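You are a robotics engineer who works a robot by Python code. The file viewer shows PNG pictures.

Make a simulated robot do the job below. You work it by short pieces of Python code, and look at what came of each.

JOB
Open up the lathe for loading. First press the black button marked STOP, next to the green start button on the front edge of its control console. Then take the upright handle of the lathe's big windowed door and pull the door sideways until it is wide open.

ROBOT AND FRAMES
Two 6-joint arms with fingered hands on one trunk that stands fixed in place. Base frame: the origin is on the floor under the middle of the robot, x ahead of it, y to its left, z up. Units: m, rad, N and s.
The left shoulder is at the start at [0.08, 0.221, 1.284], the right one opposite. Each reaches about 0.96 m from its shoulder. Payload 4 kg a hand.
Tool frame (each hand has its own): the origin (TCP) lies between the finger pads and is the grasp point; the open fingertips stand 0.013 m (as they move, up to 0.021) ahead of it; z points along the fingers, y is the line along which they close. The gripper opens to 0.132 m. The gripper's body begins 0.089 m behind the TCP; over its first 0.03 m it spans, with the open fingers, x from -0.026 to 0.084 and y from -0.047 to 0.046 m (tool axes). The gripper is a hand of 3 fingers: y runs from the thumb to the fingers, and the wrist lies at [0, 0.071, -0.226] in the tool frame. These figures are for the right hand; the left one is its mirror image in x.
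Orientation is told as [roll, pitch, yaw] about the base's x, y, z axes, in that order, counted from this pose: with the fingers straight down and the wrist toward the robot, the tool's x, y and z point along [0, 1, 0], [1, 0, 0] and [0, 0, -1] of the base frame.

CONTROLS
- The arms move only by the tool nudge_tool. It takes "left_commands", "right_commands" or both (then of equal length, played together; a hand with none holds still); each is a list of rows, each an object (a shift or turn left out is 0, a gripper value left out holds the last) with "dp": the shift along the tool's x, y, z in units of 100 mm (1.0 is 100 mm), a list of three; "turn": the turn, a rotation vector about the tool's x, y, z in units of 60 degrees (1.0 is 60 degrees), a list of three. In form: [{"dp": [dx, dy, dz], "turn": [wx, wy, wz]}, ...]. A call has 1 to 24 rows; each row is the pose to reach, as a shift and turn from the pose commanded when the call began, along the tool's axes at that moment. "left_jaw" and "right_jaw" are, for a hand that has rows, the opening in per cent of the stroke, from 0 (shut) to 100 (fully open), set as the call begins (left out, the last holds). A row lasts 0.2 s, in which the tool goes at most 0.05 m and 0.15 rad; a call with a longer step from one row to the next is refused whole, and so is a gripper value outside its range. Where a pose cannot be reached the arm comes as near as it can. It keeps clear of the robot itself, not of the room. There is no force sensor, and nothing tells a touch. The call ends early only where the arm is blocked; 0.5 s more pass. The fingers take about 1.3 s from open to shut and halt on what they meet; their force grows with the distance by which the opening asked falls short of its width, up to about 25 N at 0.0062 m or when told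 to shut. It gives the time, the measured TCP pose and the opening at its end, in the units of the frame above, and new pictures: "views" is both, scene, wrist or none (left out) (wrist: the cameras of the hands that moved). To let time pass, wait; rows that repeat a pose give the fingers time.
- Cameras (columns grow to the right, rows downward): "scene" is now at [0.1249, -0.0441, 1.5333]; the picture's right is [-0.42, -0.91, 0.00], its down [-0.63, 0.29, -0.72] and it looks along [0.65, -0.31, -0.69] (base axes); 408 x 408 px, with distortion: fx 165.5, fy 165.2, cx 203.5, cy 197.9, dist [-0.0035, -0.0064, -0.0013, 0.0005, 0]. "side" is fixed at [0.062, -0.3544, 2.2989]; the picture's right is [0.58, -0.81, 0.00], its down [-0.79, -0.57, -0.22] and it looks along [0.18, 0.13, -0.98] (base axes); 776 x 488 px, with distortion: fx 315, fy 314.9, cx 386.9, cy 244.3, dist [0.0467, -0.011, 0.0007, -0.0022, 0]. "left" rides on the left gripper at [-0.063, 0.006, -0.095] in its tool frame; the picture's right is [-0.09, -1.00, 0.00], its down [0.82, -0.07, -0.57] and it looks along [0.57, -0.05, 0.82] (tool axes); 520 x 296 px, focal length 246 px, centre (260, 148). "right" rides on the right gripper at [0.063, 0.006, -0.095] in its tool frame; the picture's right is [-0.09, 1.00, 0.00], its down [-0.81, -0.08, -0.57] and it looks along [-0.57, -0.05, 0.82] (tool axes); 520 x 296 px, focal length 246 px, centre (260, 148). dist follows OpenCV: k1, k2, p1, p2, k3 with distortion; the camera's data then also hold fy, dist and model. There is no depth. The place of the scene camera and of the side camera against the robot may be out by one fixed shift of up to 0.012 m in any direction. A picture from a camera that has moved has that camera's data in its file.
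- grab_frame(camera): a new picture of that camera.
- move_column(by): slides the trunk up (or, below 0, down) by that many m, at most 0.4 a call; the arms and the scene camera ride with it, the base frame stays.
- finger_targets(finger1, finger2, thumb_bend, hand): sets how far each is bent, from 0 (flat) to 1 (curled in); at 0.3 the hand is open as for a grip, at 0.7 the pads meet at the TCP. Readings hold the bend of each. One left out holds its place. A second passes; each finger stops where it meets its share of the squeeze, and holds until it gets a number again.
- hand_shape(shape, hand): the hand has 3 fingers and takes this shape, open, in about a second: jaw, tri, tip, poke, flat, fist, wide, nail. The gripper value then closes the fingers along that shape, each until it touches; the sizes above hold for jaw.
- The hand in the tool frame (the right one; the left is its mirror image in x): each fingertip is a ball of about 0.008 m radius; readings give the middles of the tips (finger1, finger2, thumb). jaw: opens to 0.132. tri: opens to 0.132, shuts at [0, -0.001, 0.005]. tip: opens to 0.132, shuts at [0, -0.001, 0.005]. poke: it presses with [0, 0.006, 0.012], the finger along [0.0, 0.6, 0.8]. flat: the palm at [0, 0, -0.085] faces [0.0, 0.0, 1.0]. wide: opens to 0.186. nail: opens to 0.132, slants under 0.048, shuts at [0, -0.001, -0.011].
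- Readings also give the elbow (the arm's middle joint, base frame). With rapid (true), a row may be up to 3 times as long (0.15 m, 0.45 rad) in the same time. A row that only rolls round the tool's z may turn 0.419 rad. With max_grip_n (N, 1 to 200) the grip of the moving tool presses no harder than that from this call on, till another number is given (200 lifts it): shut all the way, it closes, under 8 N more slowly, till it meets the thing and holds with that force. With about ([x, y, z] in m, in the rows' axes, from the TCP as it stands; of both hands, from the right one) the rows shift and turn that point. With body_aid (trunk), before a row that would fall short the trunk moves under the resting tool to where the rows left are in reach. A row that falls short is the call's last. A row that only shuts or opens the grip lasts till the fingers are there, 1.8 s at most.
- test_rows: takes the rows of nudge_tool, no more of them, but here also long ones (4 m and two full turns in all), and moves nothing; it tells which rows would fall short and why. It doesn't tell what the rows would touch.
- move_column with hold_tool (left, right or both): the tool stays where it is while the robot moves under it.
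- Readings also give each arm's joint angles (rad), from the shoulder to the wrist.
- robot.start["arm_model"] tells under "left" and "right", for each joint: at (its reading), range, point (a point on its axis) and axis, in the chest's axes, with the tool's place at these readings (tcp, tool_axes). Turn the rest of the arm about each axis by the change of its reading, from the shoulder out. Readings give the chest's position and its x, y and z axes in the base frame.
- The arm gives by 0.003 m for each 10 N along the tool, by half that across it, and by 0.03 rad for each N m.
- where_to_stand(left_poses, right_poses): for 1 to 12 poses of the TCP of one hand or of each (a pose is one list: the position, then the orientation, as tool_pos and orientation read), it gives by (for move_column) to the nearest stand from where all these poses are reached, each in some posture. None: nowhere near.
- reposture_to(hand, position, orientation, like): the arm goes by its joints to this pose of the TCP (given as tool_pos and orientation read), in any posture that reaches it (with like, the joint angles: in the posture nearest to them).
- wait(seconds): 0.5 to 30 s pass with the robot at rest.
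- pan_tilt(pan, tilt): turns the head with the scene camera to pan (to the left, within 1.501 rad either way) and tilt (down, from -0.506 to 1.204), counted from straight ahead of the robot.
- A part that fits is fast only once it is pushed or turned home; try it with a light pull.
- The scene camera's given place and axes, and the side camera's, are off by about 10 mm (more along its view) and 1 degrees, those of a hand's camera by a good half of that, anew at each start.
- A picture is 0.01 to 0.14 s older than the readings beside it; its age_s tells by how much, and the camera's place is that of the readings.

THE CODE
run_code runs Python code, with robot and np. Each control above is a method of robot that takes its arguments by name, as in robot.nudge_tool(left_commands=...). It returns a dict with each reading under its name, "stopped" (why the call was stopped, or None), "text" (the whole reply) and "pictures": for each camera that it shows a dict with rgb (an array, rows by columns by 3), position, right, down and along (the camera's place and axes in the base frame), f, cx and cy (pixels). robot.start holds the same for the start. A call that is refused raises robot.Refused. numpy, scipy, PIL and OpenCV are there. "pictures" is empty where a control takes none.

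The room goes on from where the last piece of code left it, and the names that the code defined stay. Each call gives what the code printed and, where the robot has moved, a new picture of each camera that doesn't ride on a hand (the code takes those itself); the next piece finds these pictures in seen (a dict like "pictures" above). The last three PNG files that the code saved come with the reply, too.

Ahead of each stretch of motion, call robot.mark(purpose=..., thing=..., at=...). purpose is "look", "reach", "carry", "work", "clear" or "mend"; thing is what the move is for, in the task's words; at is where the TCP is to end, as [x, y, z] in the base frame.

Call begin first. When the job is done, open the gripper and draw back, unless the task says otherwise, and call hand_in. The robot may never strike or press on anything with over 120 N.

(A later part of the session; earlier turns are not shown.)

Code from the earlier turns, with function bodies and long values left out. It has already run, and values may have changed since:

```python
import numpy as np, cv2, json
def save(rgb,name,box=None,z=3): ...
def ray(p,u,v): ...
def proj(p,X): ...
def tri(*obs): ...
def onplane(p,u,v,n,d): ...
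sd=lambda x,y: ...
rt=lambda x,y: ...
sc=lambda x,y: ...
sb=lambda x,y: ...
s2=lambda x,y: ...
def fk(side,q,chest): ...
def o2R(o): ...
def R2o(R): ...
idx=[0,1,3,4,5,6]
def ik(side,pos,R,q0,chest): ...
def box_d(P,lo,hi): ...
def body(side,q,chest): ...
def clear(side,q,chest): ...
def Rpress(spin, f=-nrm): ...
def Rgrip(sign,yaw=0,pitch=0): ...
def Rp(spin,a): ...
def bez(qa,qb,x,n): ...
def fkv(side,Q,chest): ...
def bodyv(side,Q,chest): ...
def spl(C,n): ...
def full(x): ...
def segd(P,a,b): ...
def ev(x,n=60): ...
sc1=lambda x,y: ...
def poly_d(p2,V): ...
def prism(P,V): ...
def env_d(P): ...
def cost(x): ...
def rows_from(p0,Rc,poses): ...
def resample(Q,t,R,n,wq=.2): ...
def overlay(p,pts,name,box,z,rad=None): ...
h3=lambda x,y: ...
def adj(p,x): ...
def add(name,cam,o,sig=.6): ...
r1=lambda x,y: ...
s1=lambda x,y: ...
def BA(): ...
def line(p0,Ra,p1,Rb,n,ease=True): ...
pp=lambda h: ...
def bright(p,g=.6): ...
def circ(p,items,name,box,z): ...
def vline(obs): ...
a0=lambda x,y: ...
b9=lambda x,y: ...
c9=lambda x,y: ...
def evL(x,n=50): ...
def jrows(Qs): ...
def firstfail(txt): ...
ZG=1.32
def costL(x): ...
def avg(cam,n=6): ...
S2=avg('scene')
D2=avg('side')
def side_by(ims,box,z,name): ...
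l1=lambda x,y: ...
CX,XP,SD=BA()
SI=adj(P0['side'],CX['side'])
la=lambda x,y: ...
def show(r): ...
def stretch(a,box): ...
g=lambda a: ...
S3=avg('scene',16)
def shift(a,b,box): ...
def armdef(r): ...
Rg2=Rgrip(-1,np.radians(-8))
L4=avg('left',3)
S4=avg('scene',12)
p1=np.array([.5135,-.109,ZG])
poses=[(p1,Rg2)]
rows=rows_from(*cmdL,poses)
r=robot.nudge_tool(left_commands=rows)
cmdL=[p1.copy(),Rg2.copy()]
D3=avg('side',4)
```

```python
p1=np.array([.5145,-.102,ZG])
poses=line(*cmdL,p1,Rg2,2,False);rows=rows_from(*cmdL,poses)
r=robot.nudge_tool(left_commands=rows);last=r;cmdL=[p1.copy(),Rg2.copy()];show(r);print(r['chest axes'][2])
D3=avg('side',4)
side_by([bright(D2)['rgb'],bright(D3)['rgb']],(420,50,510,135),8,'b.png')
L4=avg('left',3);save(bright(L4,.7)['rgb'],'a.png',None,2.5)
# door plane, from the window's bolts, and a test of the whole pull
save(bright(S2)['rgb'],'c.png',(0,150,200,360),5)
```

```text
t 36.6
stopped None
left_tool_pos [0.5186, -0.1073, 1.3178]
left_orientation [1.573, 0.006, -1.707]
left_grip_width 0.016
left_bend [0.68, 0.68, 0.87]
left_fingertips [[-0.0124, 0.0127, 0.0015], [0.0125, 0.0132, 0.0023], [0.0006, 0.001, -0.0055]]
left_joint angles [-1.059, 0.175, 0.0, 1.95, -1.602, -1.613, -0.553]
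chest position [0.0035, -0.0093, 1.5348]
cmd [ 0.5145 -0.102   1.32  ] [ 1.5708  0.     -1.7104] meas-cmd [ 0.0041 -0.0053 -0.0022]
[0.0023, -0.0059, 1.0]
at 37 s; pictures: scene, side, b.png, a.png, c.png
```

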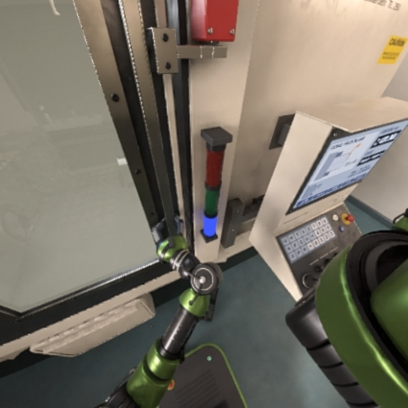

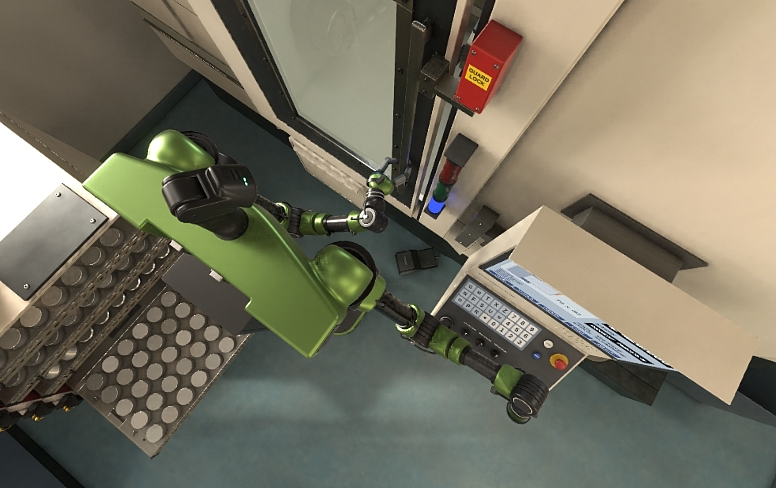

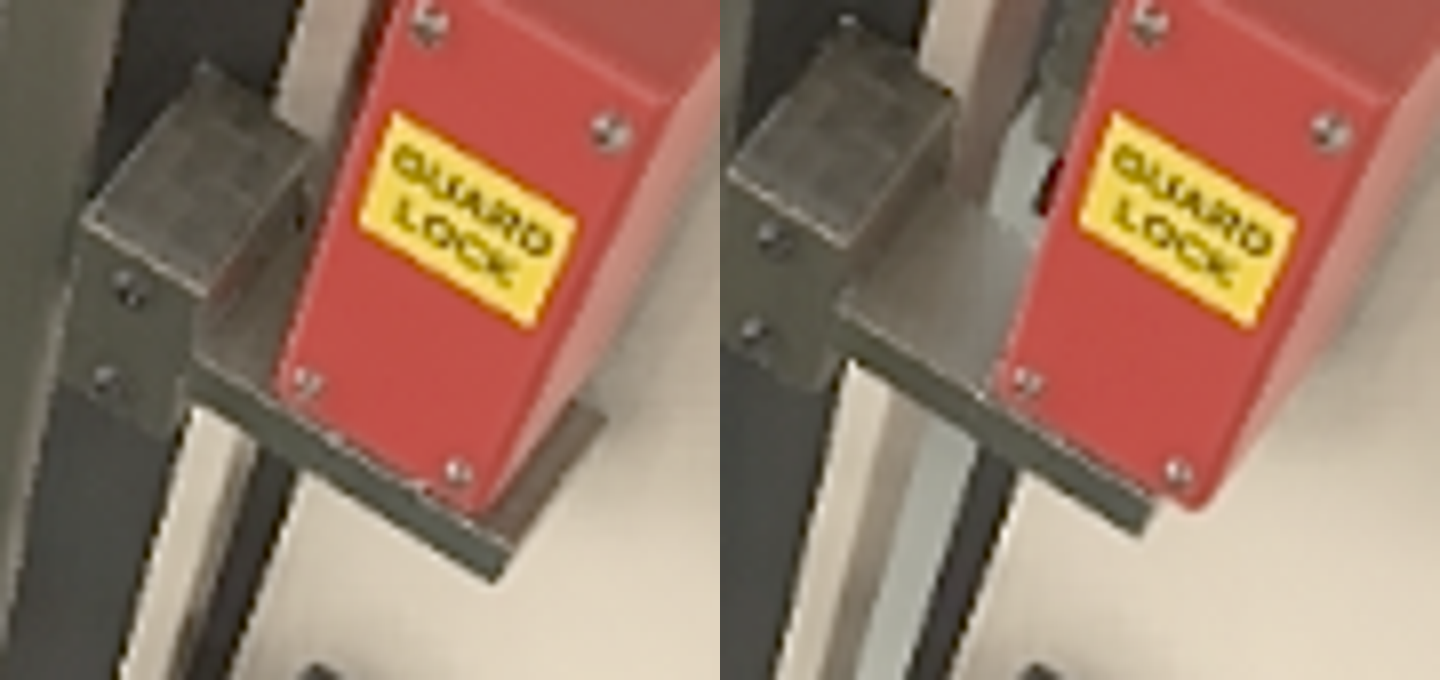

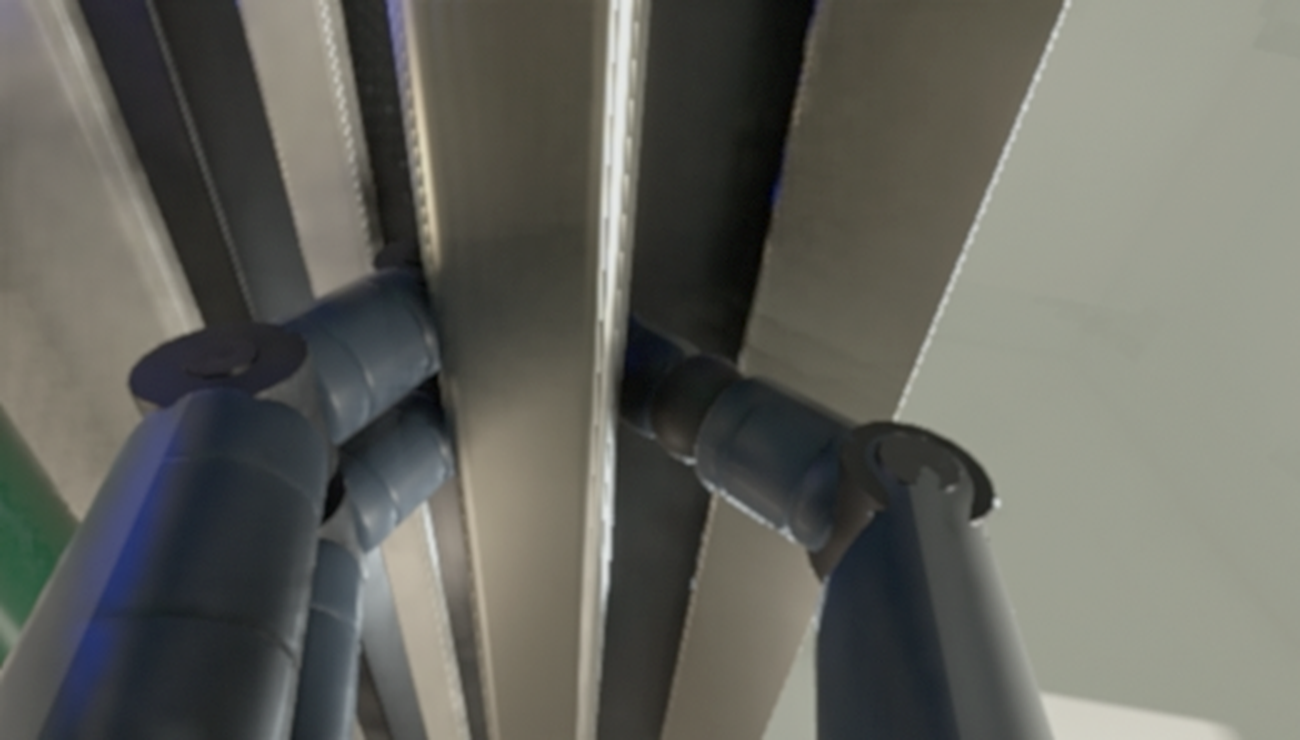

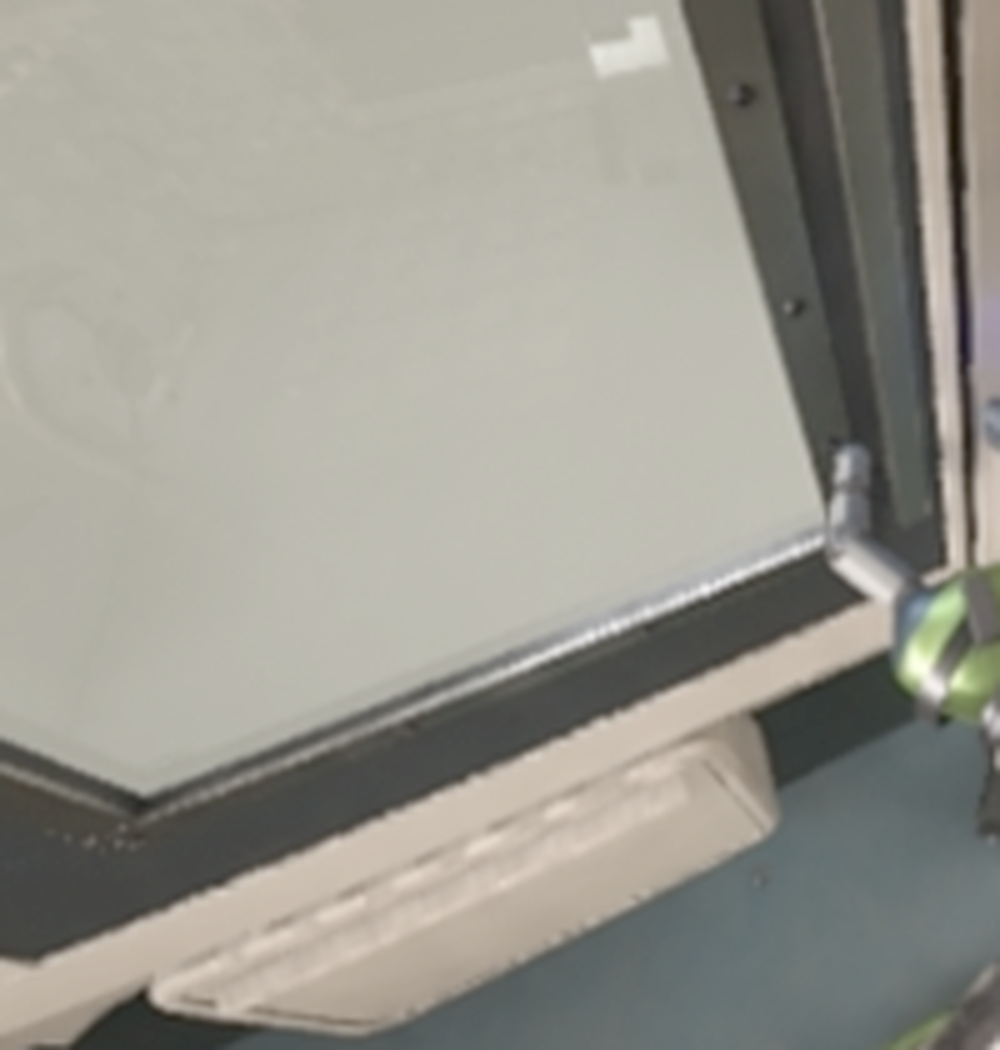

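```python
robot.mark(purpose="look",thing="the door's rail and its end",at=[float(v) for v in cmdL[0]])
r=robot.pan_tilt(pan=0.65,tilt=0.45);last=r
S5=avg('scene',4)
save(bright(S5,.8)['rgb'],'a.png',None,3)
save(bright(D2,.7)['rgb'],'b.png',(115,0,305,150),7)
for z in(1.035,):print([onplane(SI,*q,[0,0,1],z) for q in((100+805/4-.5,472/4-.5),(100+1185/4-.5,740/4-.5))])
print([onplane(SI,*q,[0,0,1],.868) for q in((100+720/4-.5,478/4-.5),(330+335/4-.5,838/4-.5))])
print([onplane(SI,*q,[0,0,1],1.03) for q in((410+70/5-.5,230+478/5-.5),(410+614/5-.5,230+880/5-.5))])
```

```text
[array([0.5406, 0.4522, 1.035 ]), array([ 0.5295, -0.0747,  1.035 ])]
[array([0.5334, 0.6386, 0.868 ]), array([ 0.5372, -0.1776,  0.868 ])]
[array([ 0.1158, -0.5009,  1.03  ]), array([ 0.1151, -0.9826,  1.03  ])]
at 38 s; pictures: scene, side, a.png, b.png
```

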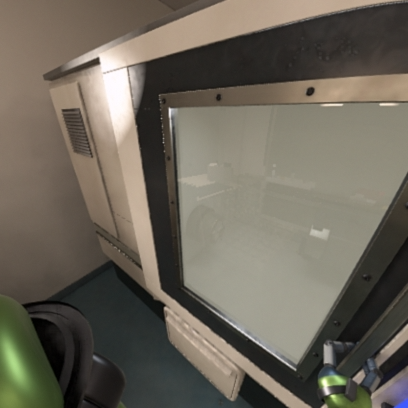

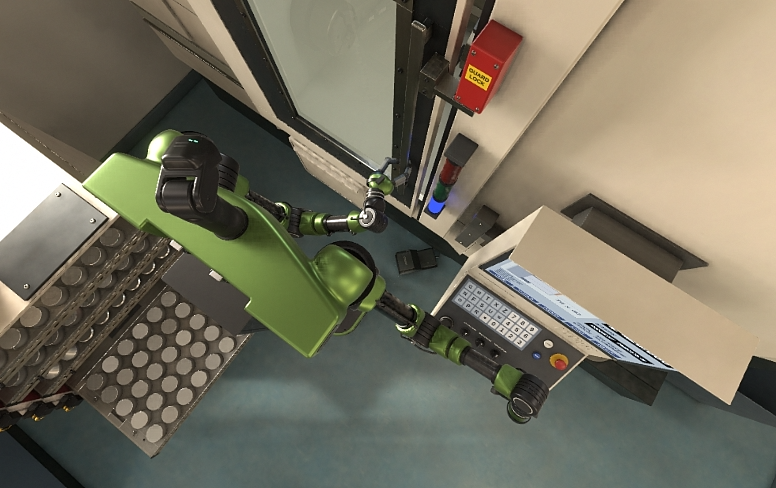

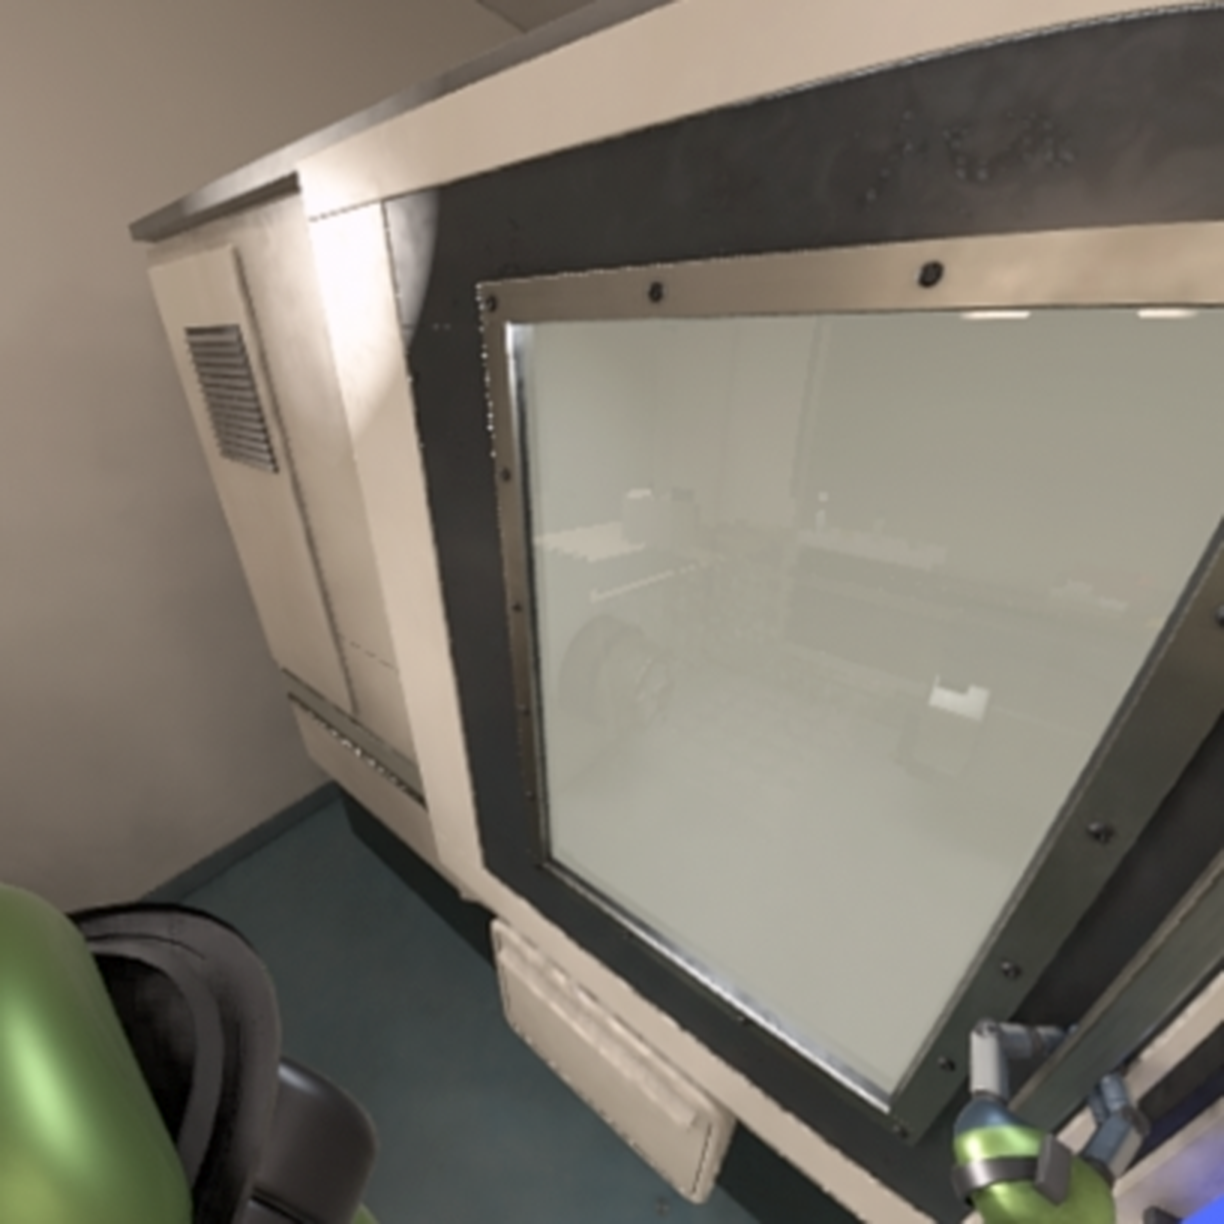

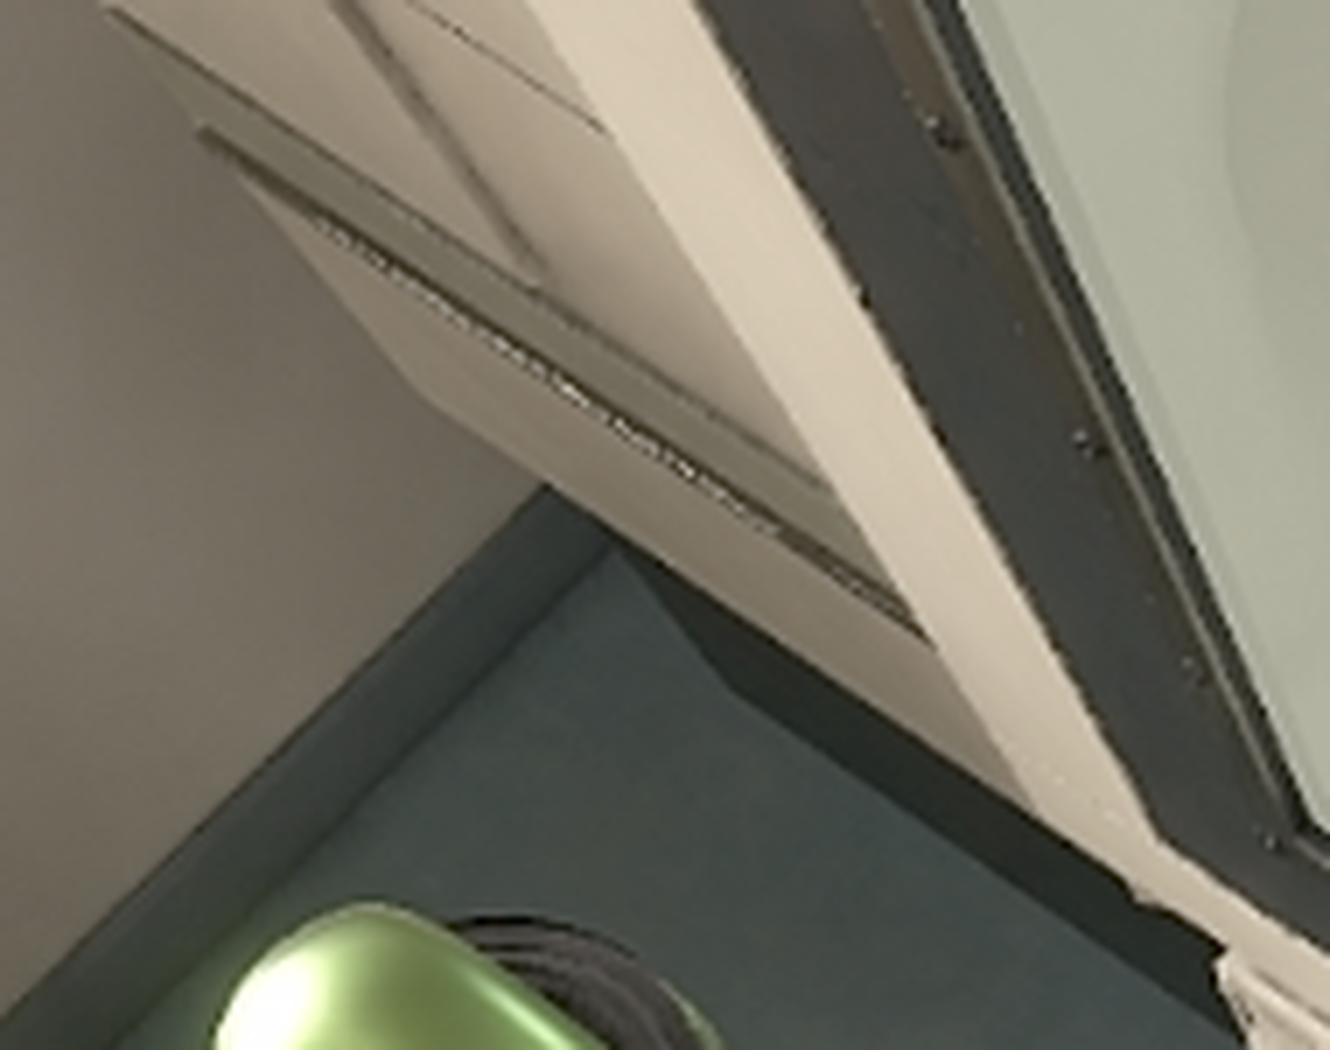

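```python
S5a=adj(S5,CX['scene'])
s5=lambda x,y:(S5a,x/3-.5,y/3-.5);b7=lambda x,y:(SI,115+x/7-.5,y/7-.5)
print('rail end',tri(b7(200,135),s5(290,695)),tri(b7(105,5),s5(281,669)))
print('door left edge (shut)',[onplane(*b7(*q),[1,0,0],.538) for q in((525,0),(1035,810))])
print('door left edge now',[onplane(*s5(*q),[1,0,0],.538) for q in((298,165),(438,860))],'top rail end',onplane(*s5(132,228),[1,0,0],.535))
print('bolts left', [tri(b7(*a),s5(*b)) for a,b in(((945,135),(517,607)),((1090,445),(523,708)))])
c=np.array(last['chest position']);q=np.array(last['left_joint angles'])
ys=np.r_[np.arange(-.05,.15,.05),np.arange(.15,.5,.025),.55,.6,.65,.7,.75]
for y in ys:
    q,e=ik('left',np.array([.5145,y,ZG]),Rg2,q,np.array([.002,-.002,1.5335]));print(round(y,3),q[idx].round(2),round(e,4))
print(robot.test_rows(left_commands=rows_from(*cmdL,[(np.array([.5145,y,ZG]),Rg2) for y in ys]))['text'])
```

```text
rail end (array([0.5893, 1.6595, 0.805 ]), [0.002, 0.002]) (array([0.596 , 1.6711, 0.8977]), [0.0021, 0.0021])
door left edge (shut) [array([0.538 , 0.8124, 1.3844]), array([0.538 , 0.8174, 0.7387])]
door left edge now [array([0.538 , 0.8343, 2.008 ]), array([0.538 , 0.8432, 0.7336])] top rail end [0.535  1.5076 2.018 ]
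bolts left [(array([0.5244, 0.479 , 1.5142]), [0.0103, 0.0103]), (array([0.5279, 0.4857, 1.3466]), [0.0138, 0.0138])]
-0.05 [-0.99  0.06  2.09 -1.56 -1.55 -0.59] 0.0
0.0 [-0.91 -0.04  2.21 -1.51 -1.49 -0.6 ] 0.0
0.05 [-0.8  -0.14  2.31 -1.45 -1.4  -0.61] 0.0
0.1 [-0.67 -0.23  2.4  -1.37 -1.29 -0.62] 0.0
0.15 [-0.49 -0.31  2.46 -1.27 -1.14 -0.64] 0.0
0.175 [-0.39 -0.35  2.48 -1.2  -1.06 -0.67] 0.0
0.2 [-0.28 -0.37  2.5  -1.13 -0.97 -0.7 ] 0.0
0.225 [-0.16 -0.39  2.51 -1.03 -0.88 -0.75] 0.0
0.25 [-0.04 -0.4   2.52 -0.92 -0.79 -0.83] 0.0
0.275 [ 0.08 -0.4   2.52 -0.77 -0.71 -0.93] 0.0
0.3 [ 0.21 -0.38  2.51 -0.61 -0.65 -1.06] 0.0
0.325 [ 0.32 -0.36  2.5  -0.42 -0.61 -1.22] 0.0
0.35 [ 0.43 -0.33  2.48 -0.24 -0.58 -1.37] 0.0
0.375 [ 0.53 -0.3   2.45 -0.06 -0.58 -1.52] 0.0
0.4 [ 0.62 -0.26  2.42  0.1  -0.59 -1.66] 0.0
0.425 [ 0.69 -0.22  2.38  0.24 -0.61 -1.77] 0.0
0.45 [ 0.76 -0.17  2.34  0.35 -0.63 -1.86] 0.0
0.475 [ 0.82 -0.12  2.29  0.45 -0.65 -1.93] 0.0
0.55 [ 0.97  0.03  2.13  0.66 -0.71 -2.1 ] 0.0
0.6 [ 1.04  0.14  2.01  0.77 -0.73 -2.2 ] 0.0
0.65 [ 1.1   0.24  1.86  0.86 -0.74 -2.29] 0.0
0.7 [ 1.14  0.35  1.7   0.96 -0.74 -2.38] 0.0
0.75 [ 1.18  0.47  1.52  1.06 -0.74 -2.49] 0.0
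every row is in reach
left fingertips at the last pose, as now bent (base frame): [[0.515, 0.738, 1.307], [0.515, 0.738, 1.331], [0.51, 0.75, 1.319]]
at 38 s; pictures: scene, side
```

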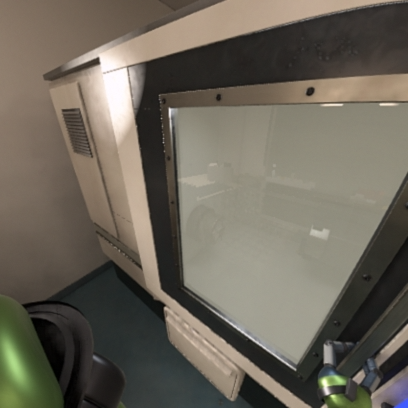

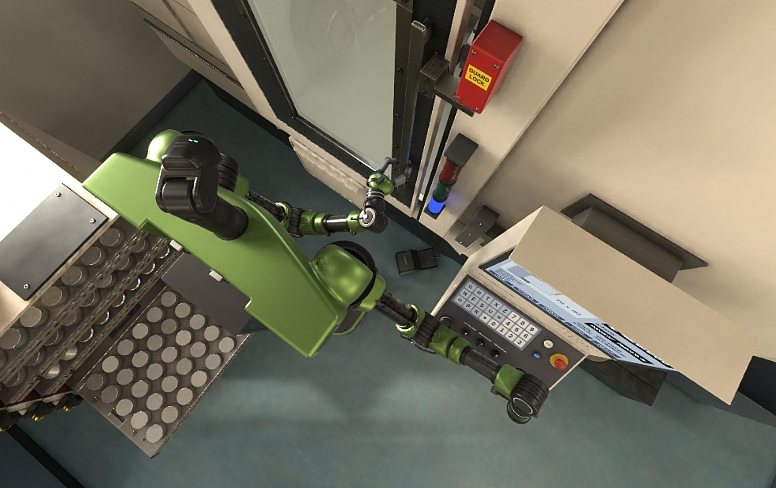

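```python
def pull(y1,n,x1=None,ramp=3):
    global cmdL,last
    w=np.ones(n)
    for i in range(ramp):w[i]=w[-1-i]=(i+1)/(ramp+1)
    u=np.cumsum(w)/w.sum();p1=np.array([cmdL[0][0] if x1 is None else x1,y1,ZG])
    poses=[(cmdL[0]+(p1-cmdL[0])*a,cmdL[1]) for a in u];rows=rows_from(*cmdL,poses)
    txt=robot.test_rows(left_commands=rows)['text']
    assert 'every row is in reach' in txt,txt
    r=robot.nudge_tool(left_commands=rows);last=r;cmdL=[p1,cmdL[1]];show(r);print('lean',r['chest axes'][2]);return r
robot.mark(purpose="work",thing="door, by its upright handle",at=[.515,.67,ZG])
r=pull(.36,24,.5145)
L5=avg('left',2);save(bright(L5,.7)['rgb'],'a.png',None,2)
S6=avg('scene',3);save(bright(S6,.8)['rgb'],'b.png',None,3)
D6=avg('side',3);save(bright(D6,.8)['rgb'],'c.png',(100,0,500,250),3.5)
```

```text
t 43.8
stopped None
left_tool_pos [0.5194, 0.3564, 1.3184]
left_orientation [1.574, 0.003, -1.706]
left_grip_width 0.0124
left_bend [0.69, 0.69, 0.84]
left_fingertips [[-0.012, 0.0118, 0.0031], [0.0121, 0.0123, 0.0034], [-0.0007, 0.0015, -0.0039]]
left_joint angles [0.463, -0.321, 0.0, 2.457, -0.188, -0.569, -1.408]
chest position [0.0025, -0.0073, 1.5342]
cmd [0.5145 0.36   1.32  ] [ 1.5708  0.     -1.7104] meas-cmd [ 0.0049 -0.0036 -0.0016]
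lean [0.0021, -0.0044, 1.0]
at 44 s; pictures: scene, side, a.png, b.png, c.png
```

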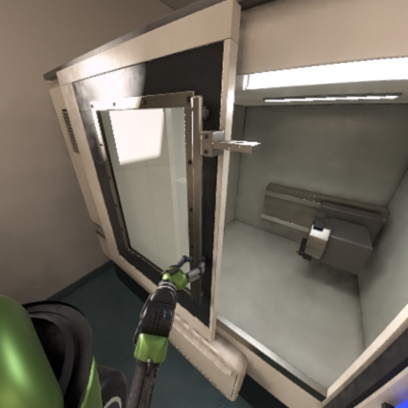

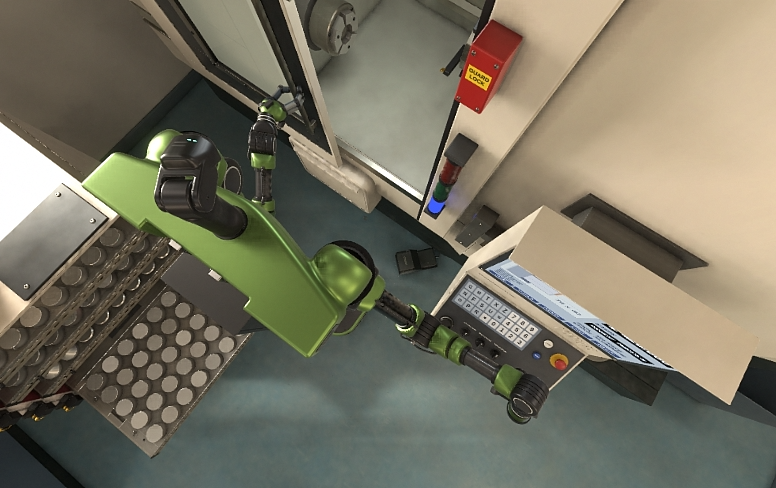

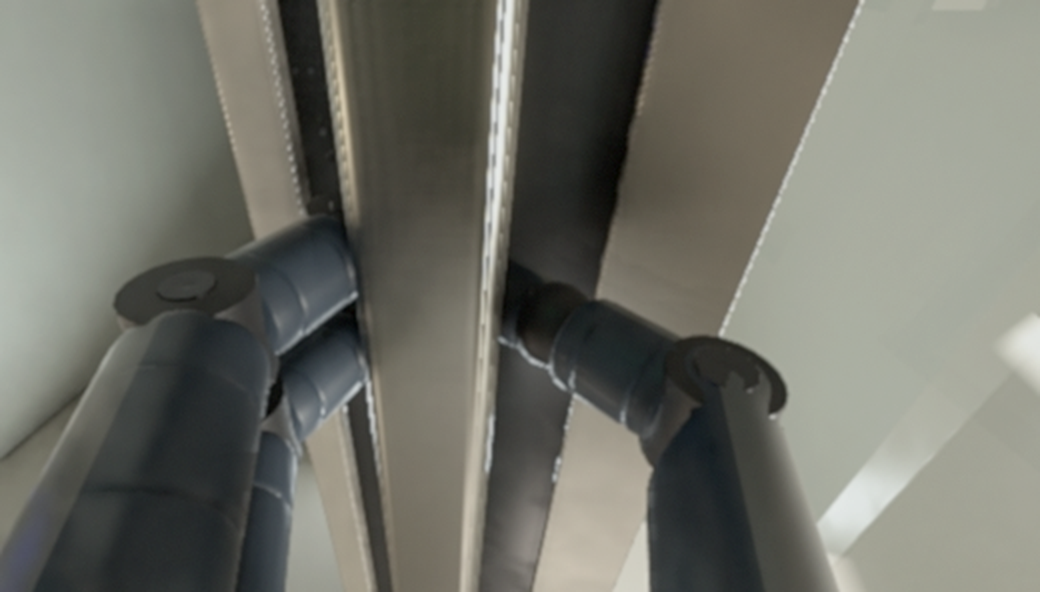

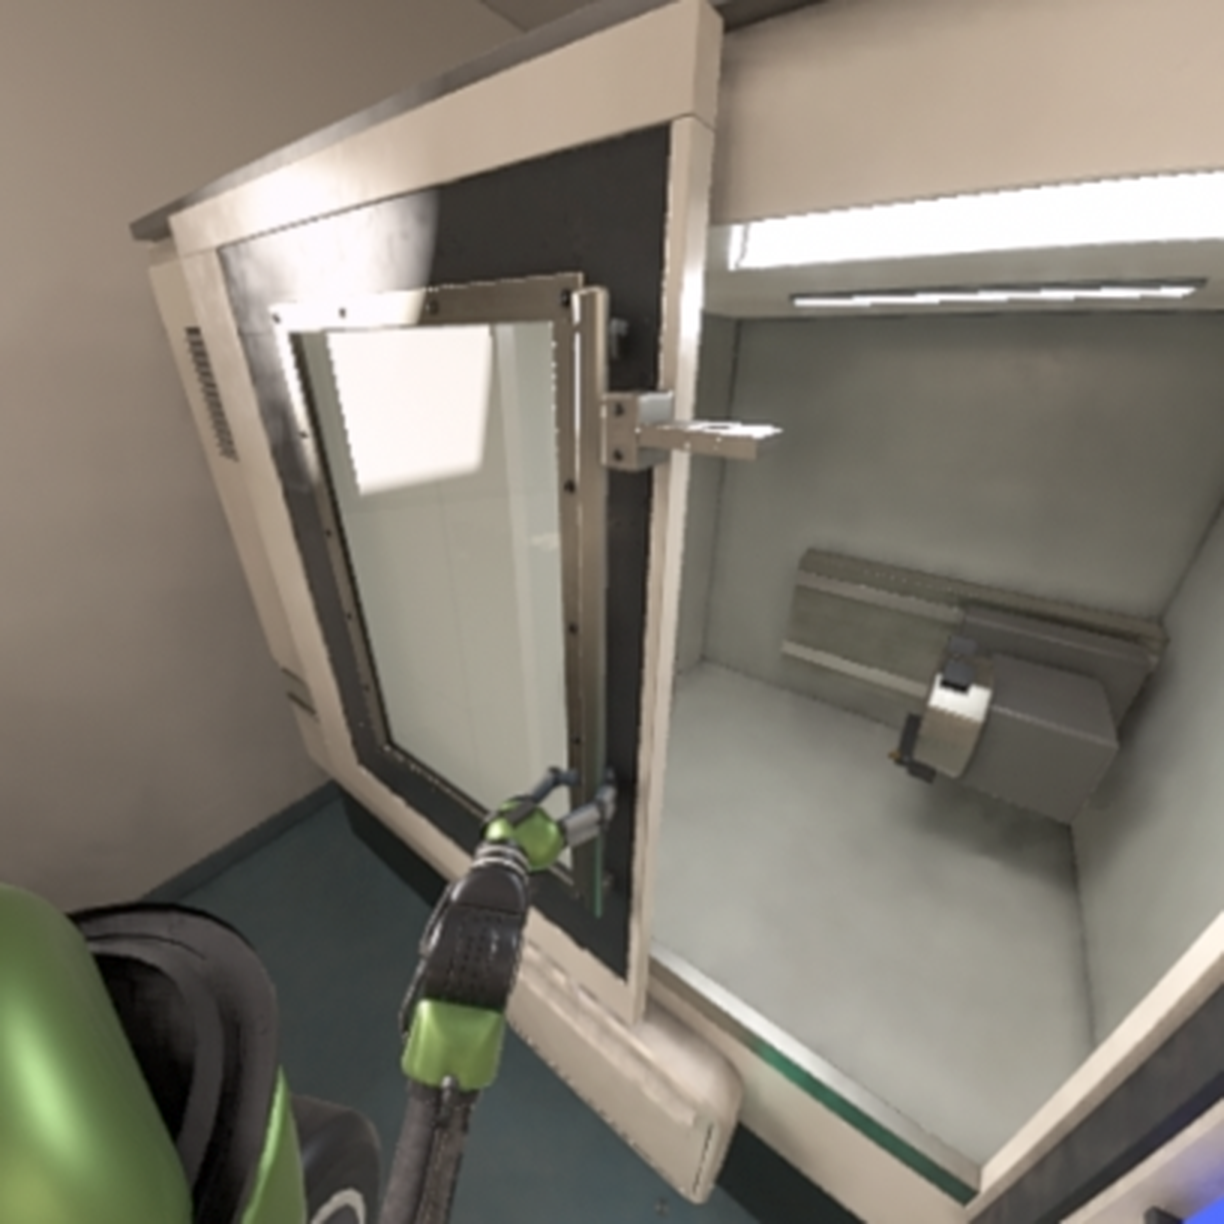

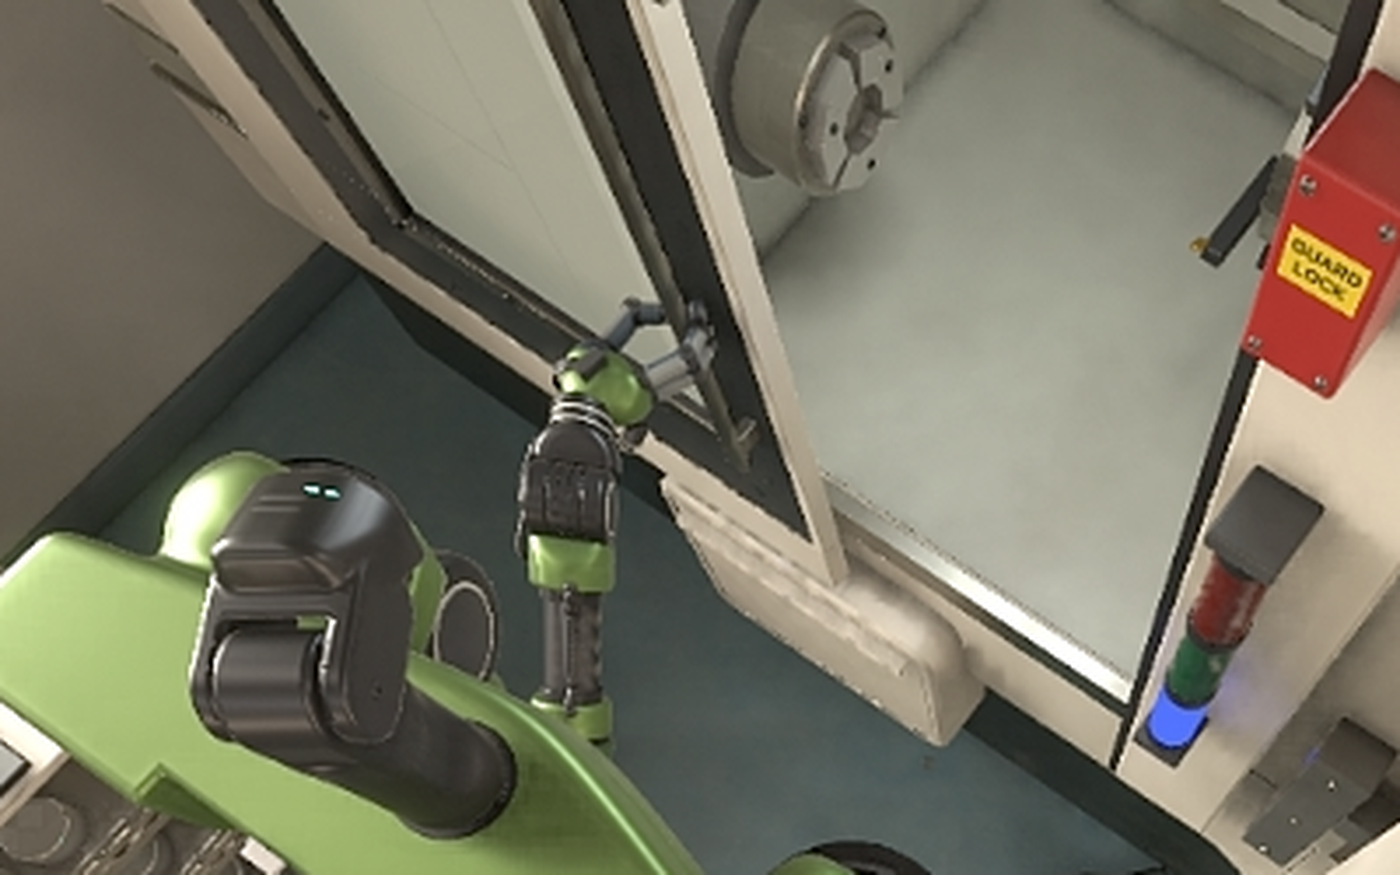

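```python
S6a=adj(S6,CX['scene']);s6=lambda x,y:(S6a,x/3-.5,y/3-.5);d6=lambda x,y:(SI,100+x/3.5-.5,y/3.5-.5)
for x in(.58,.6,.62):
    print(x,'scene',[onplane(*s6(*q),[1,0,0],x).round(3) for q in((497,340),(515,335),(520,700))],'side',[onplane(*d6(*q),[1,0,0],x).round(3) for q in((410,0),(440,0),(600,280))])
print('door right edge',onplane(*s6(640,1020),[1,0,0],.538),onplane(*d6(835,585),[1,0,0],.538),'left',onplane(*s6(168,218),[1,0,0],.538))
save(np.clip((S6['rgb'].astype(float)-110)*3,0,255),'a.png',(90,90,210,300),5)
save(np.clip((D6['rgb'].astype(float)-90)*3,0,255),'b.png',(160,0,320,130),7)
save(bright(S6)['rgb'],'c.png',(30,50,130,280),5)
```

```text
0.58 scene [array([0.58 , 0.554, 1.816]), array([0.58 , 0.524, 1.821]), array([0.58 , 0.564, 1.303])] side [array([0.58 , 0.712, 1.408]), array([0.58 , 0.655, 1.437]), array([0.58 , 0.62 , 1.108])]
0.6 scene [array([0.6  , 0.575, 1.817]), array([0.6  , 0.545, 1.822]), array([0.6  , 0.587, 1.281])] side [array([0.6  , 0.753, 1.373]), array([0.6  , 0.695, 1.403]), array([0.6  , 0.658, 1.061])]
0.62 scene [array([0.62 , 0.597, 1.817]), array([0.62 , 0.565, 1.822]), array([0.62 , 0.609, 1.258])] side [array([0.62 , 0.795, 1.338]), array([0.62 , 0.734, 1.369]), array([0.62 , 0.696, 1.014])]
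door right edge [0.538  0.2835 0.7758] [0.538  0.2974 0.7445] left [0.538  1.3163 2.0102]
at 44 s; pictures: a.png, b.png, c.png
```

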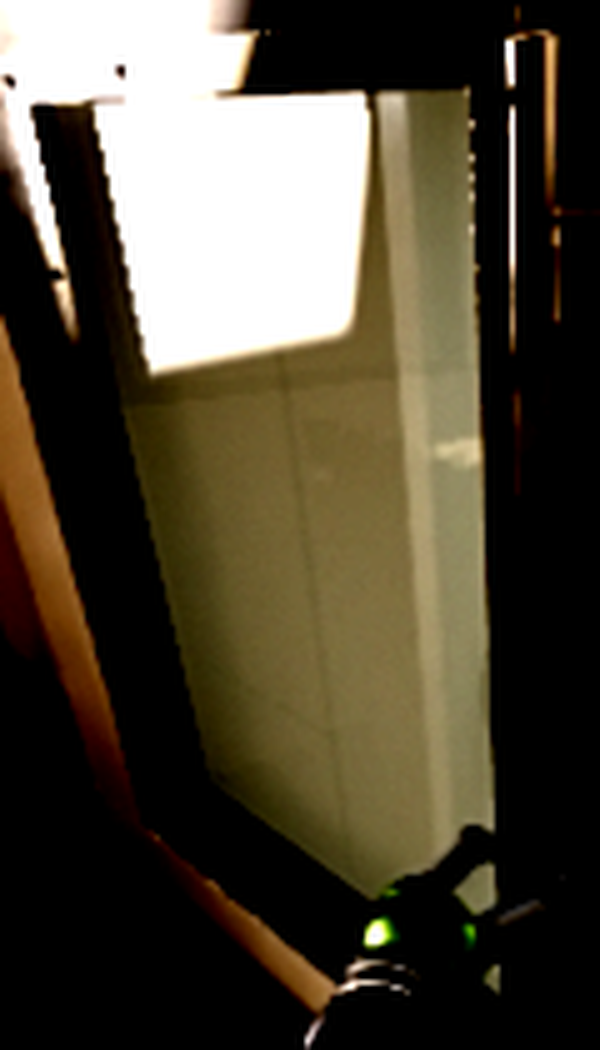

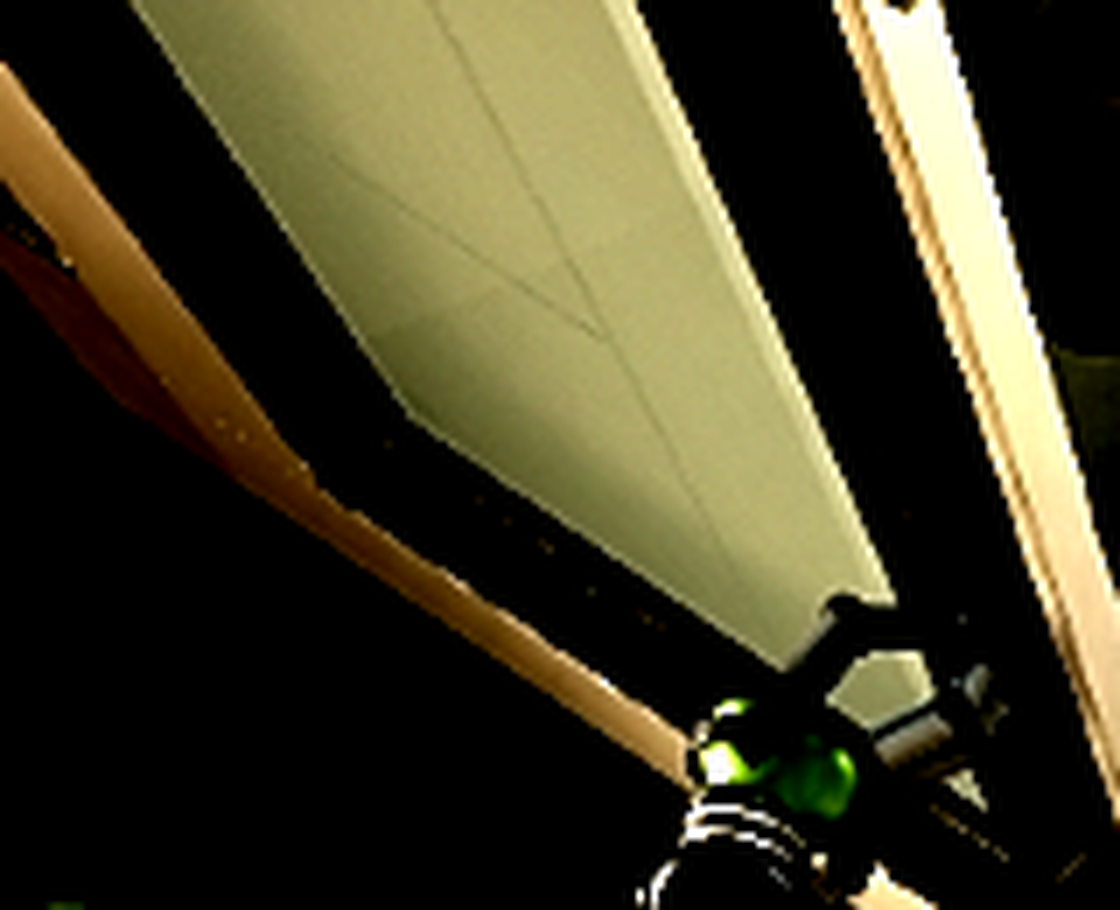

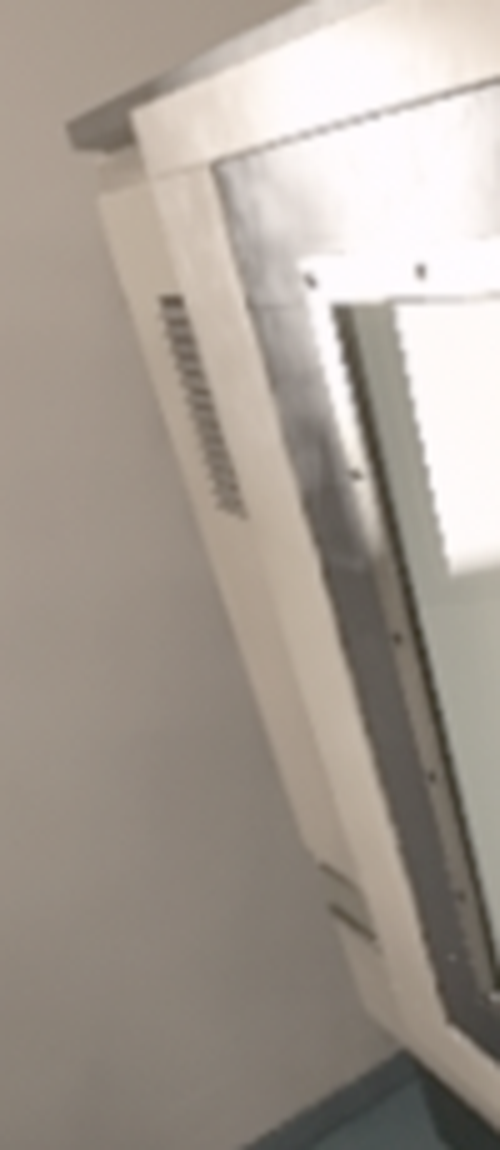

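```python
def step(y1,n,ramp=0):
    global cmdL,last
    w=np.ones(n)
    for i in range(ramp):w[i]=w[-1-i]=(i+1)/(ramp+1)
    u=np.cumsum(w)/w.sum();p1=np.array([cmdL[0][0],y1,ZG])
    rows=rows_from(*cmdL,[(cmdL[0]+(p1-cmdL[0])*a,cmdL[1]) for a in u])
    r=robot.nudge_tool(left_commands=rows);last=r;cmdL=[p1,cmdL[1]]
    d=np.array(r['left_tool_pos'])-p1
    print(r['t'],r['stopped'],'cmd',round(y1,3),'meas',r['left_tool_pos'],'d',d.round(4),'lean',r['chest axes'][2][:2],r['left_bend'])
    return r['stopped'] is None and d[1]>-.0085
ok=step(.515,9,2)
while ok and cmdL[0][1]<.675:
    ok=step(cmdL[0][1]+.015,1)
S7=avg('scene',3);save(bright(S7,.8)['rgb'],'b.png',None,3)
D7=avg('side',3);save(bright(D7,.8)['rgb'],'c.png',(100,0,500,250),3.5)
L5=avg('left',2);save(bright(L5,.7)['rgb'],'a.png',None,2)
```

```text
46.2 None cmd 0.515 meas [0.5179, 0.5117, 1.3183] d [ 0.0034 -0.0033 -0.0017] lean [0.0022, -0.0028] [0.7, 0.7, 0.83]
47.0 None cmd 0.53 meas [0.5192, 0.5251, 1.3185] d [ 0.0047 -0.0049 -0.0015] lean [0.0023, -0.0044] [0.69, 0.69, 0.81]
47.7 None cmd 0.545 meas [0.519, 0.5405, 1.3194] d [ 0.0045 -0.0045 -0.0006] lean [0.002, -0.0036] [0.69, 0.69, 0.81]
48.4 None cmd 0.56 meas [0.5195, 0.5546, 1.3186] d [ 0.005  -0.0054 -0.0014] lean [0.0023, -0.0037] [0.69, 0.69, 0.81]
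49.2 None cmd 0.575 meas [0.5205, 0.5696, 1.3184] d [ 0.006  -0.0054 -0.0016] lean [0.0023, -0.0037] [0.69, 0.69, 0.81]
50.0 None cmd 0.59 meas [0.52, 0.5748, 1.3193] d [ 0.0055 -0.0152 -0.0007] lean [0.0017, -0.009] [0.65, 0.65, 0.82]
at 50 s; pictures: scene, side, b.png, c.png, a.png
```

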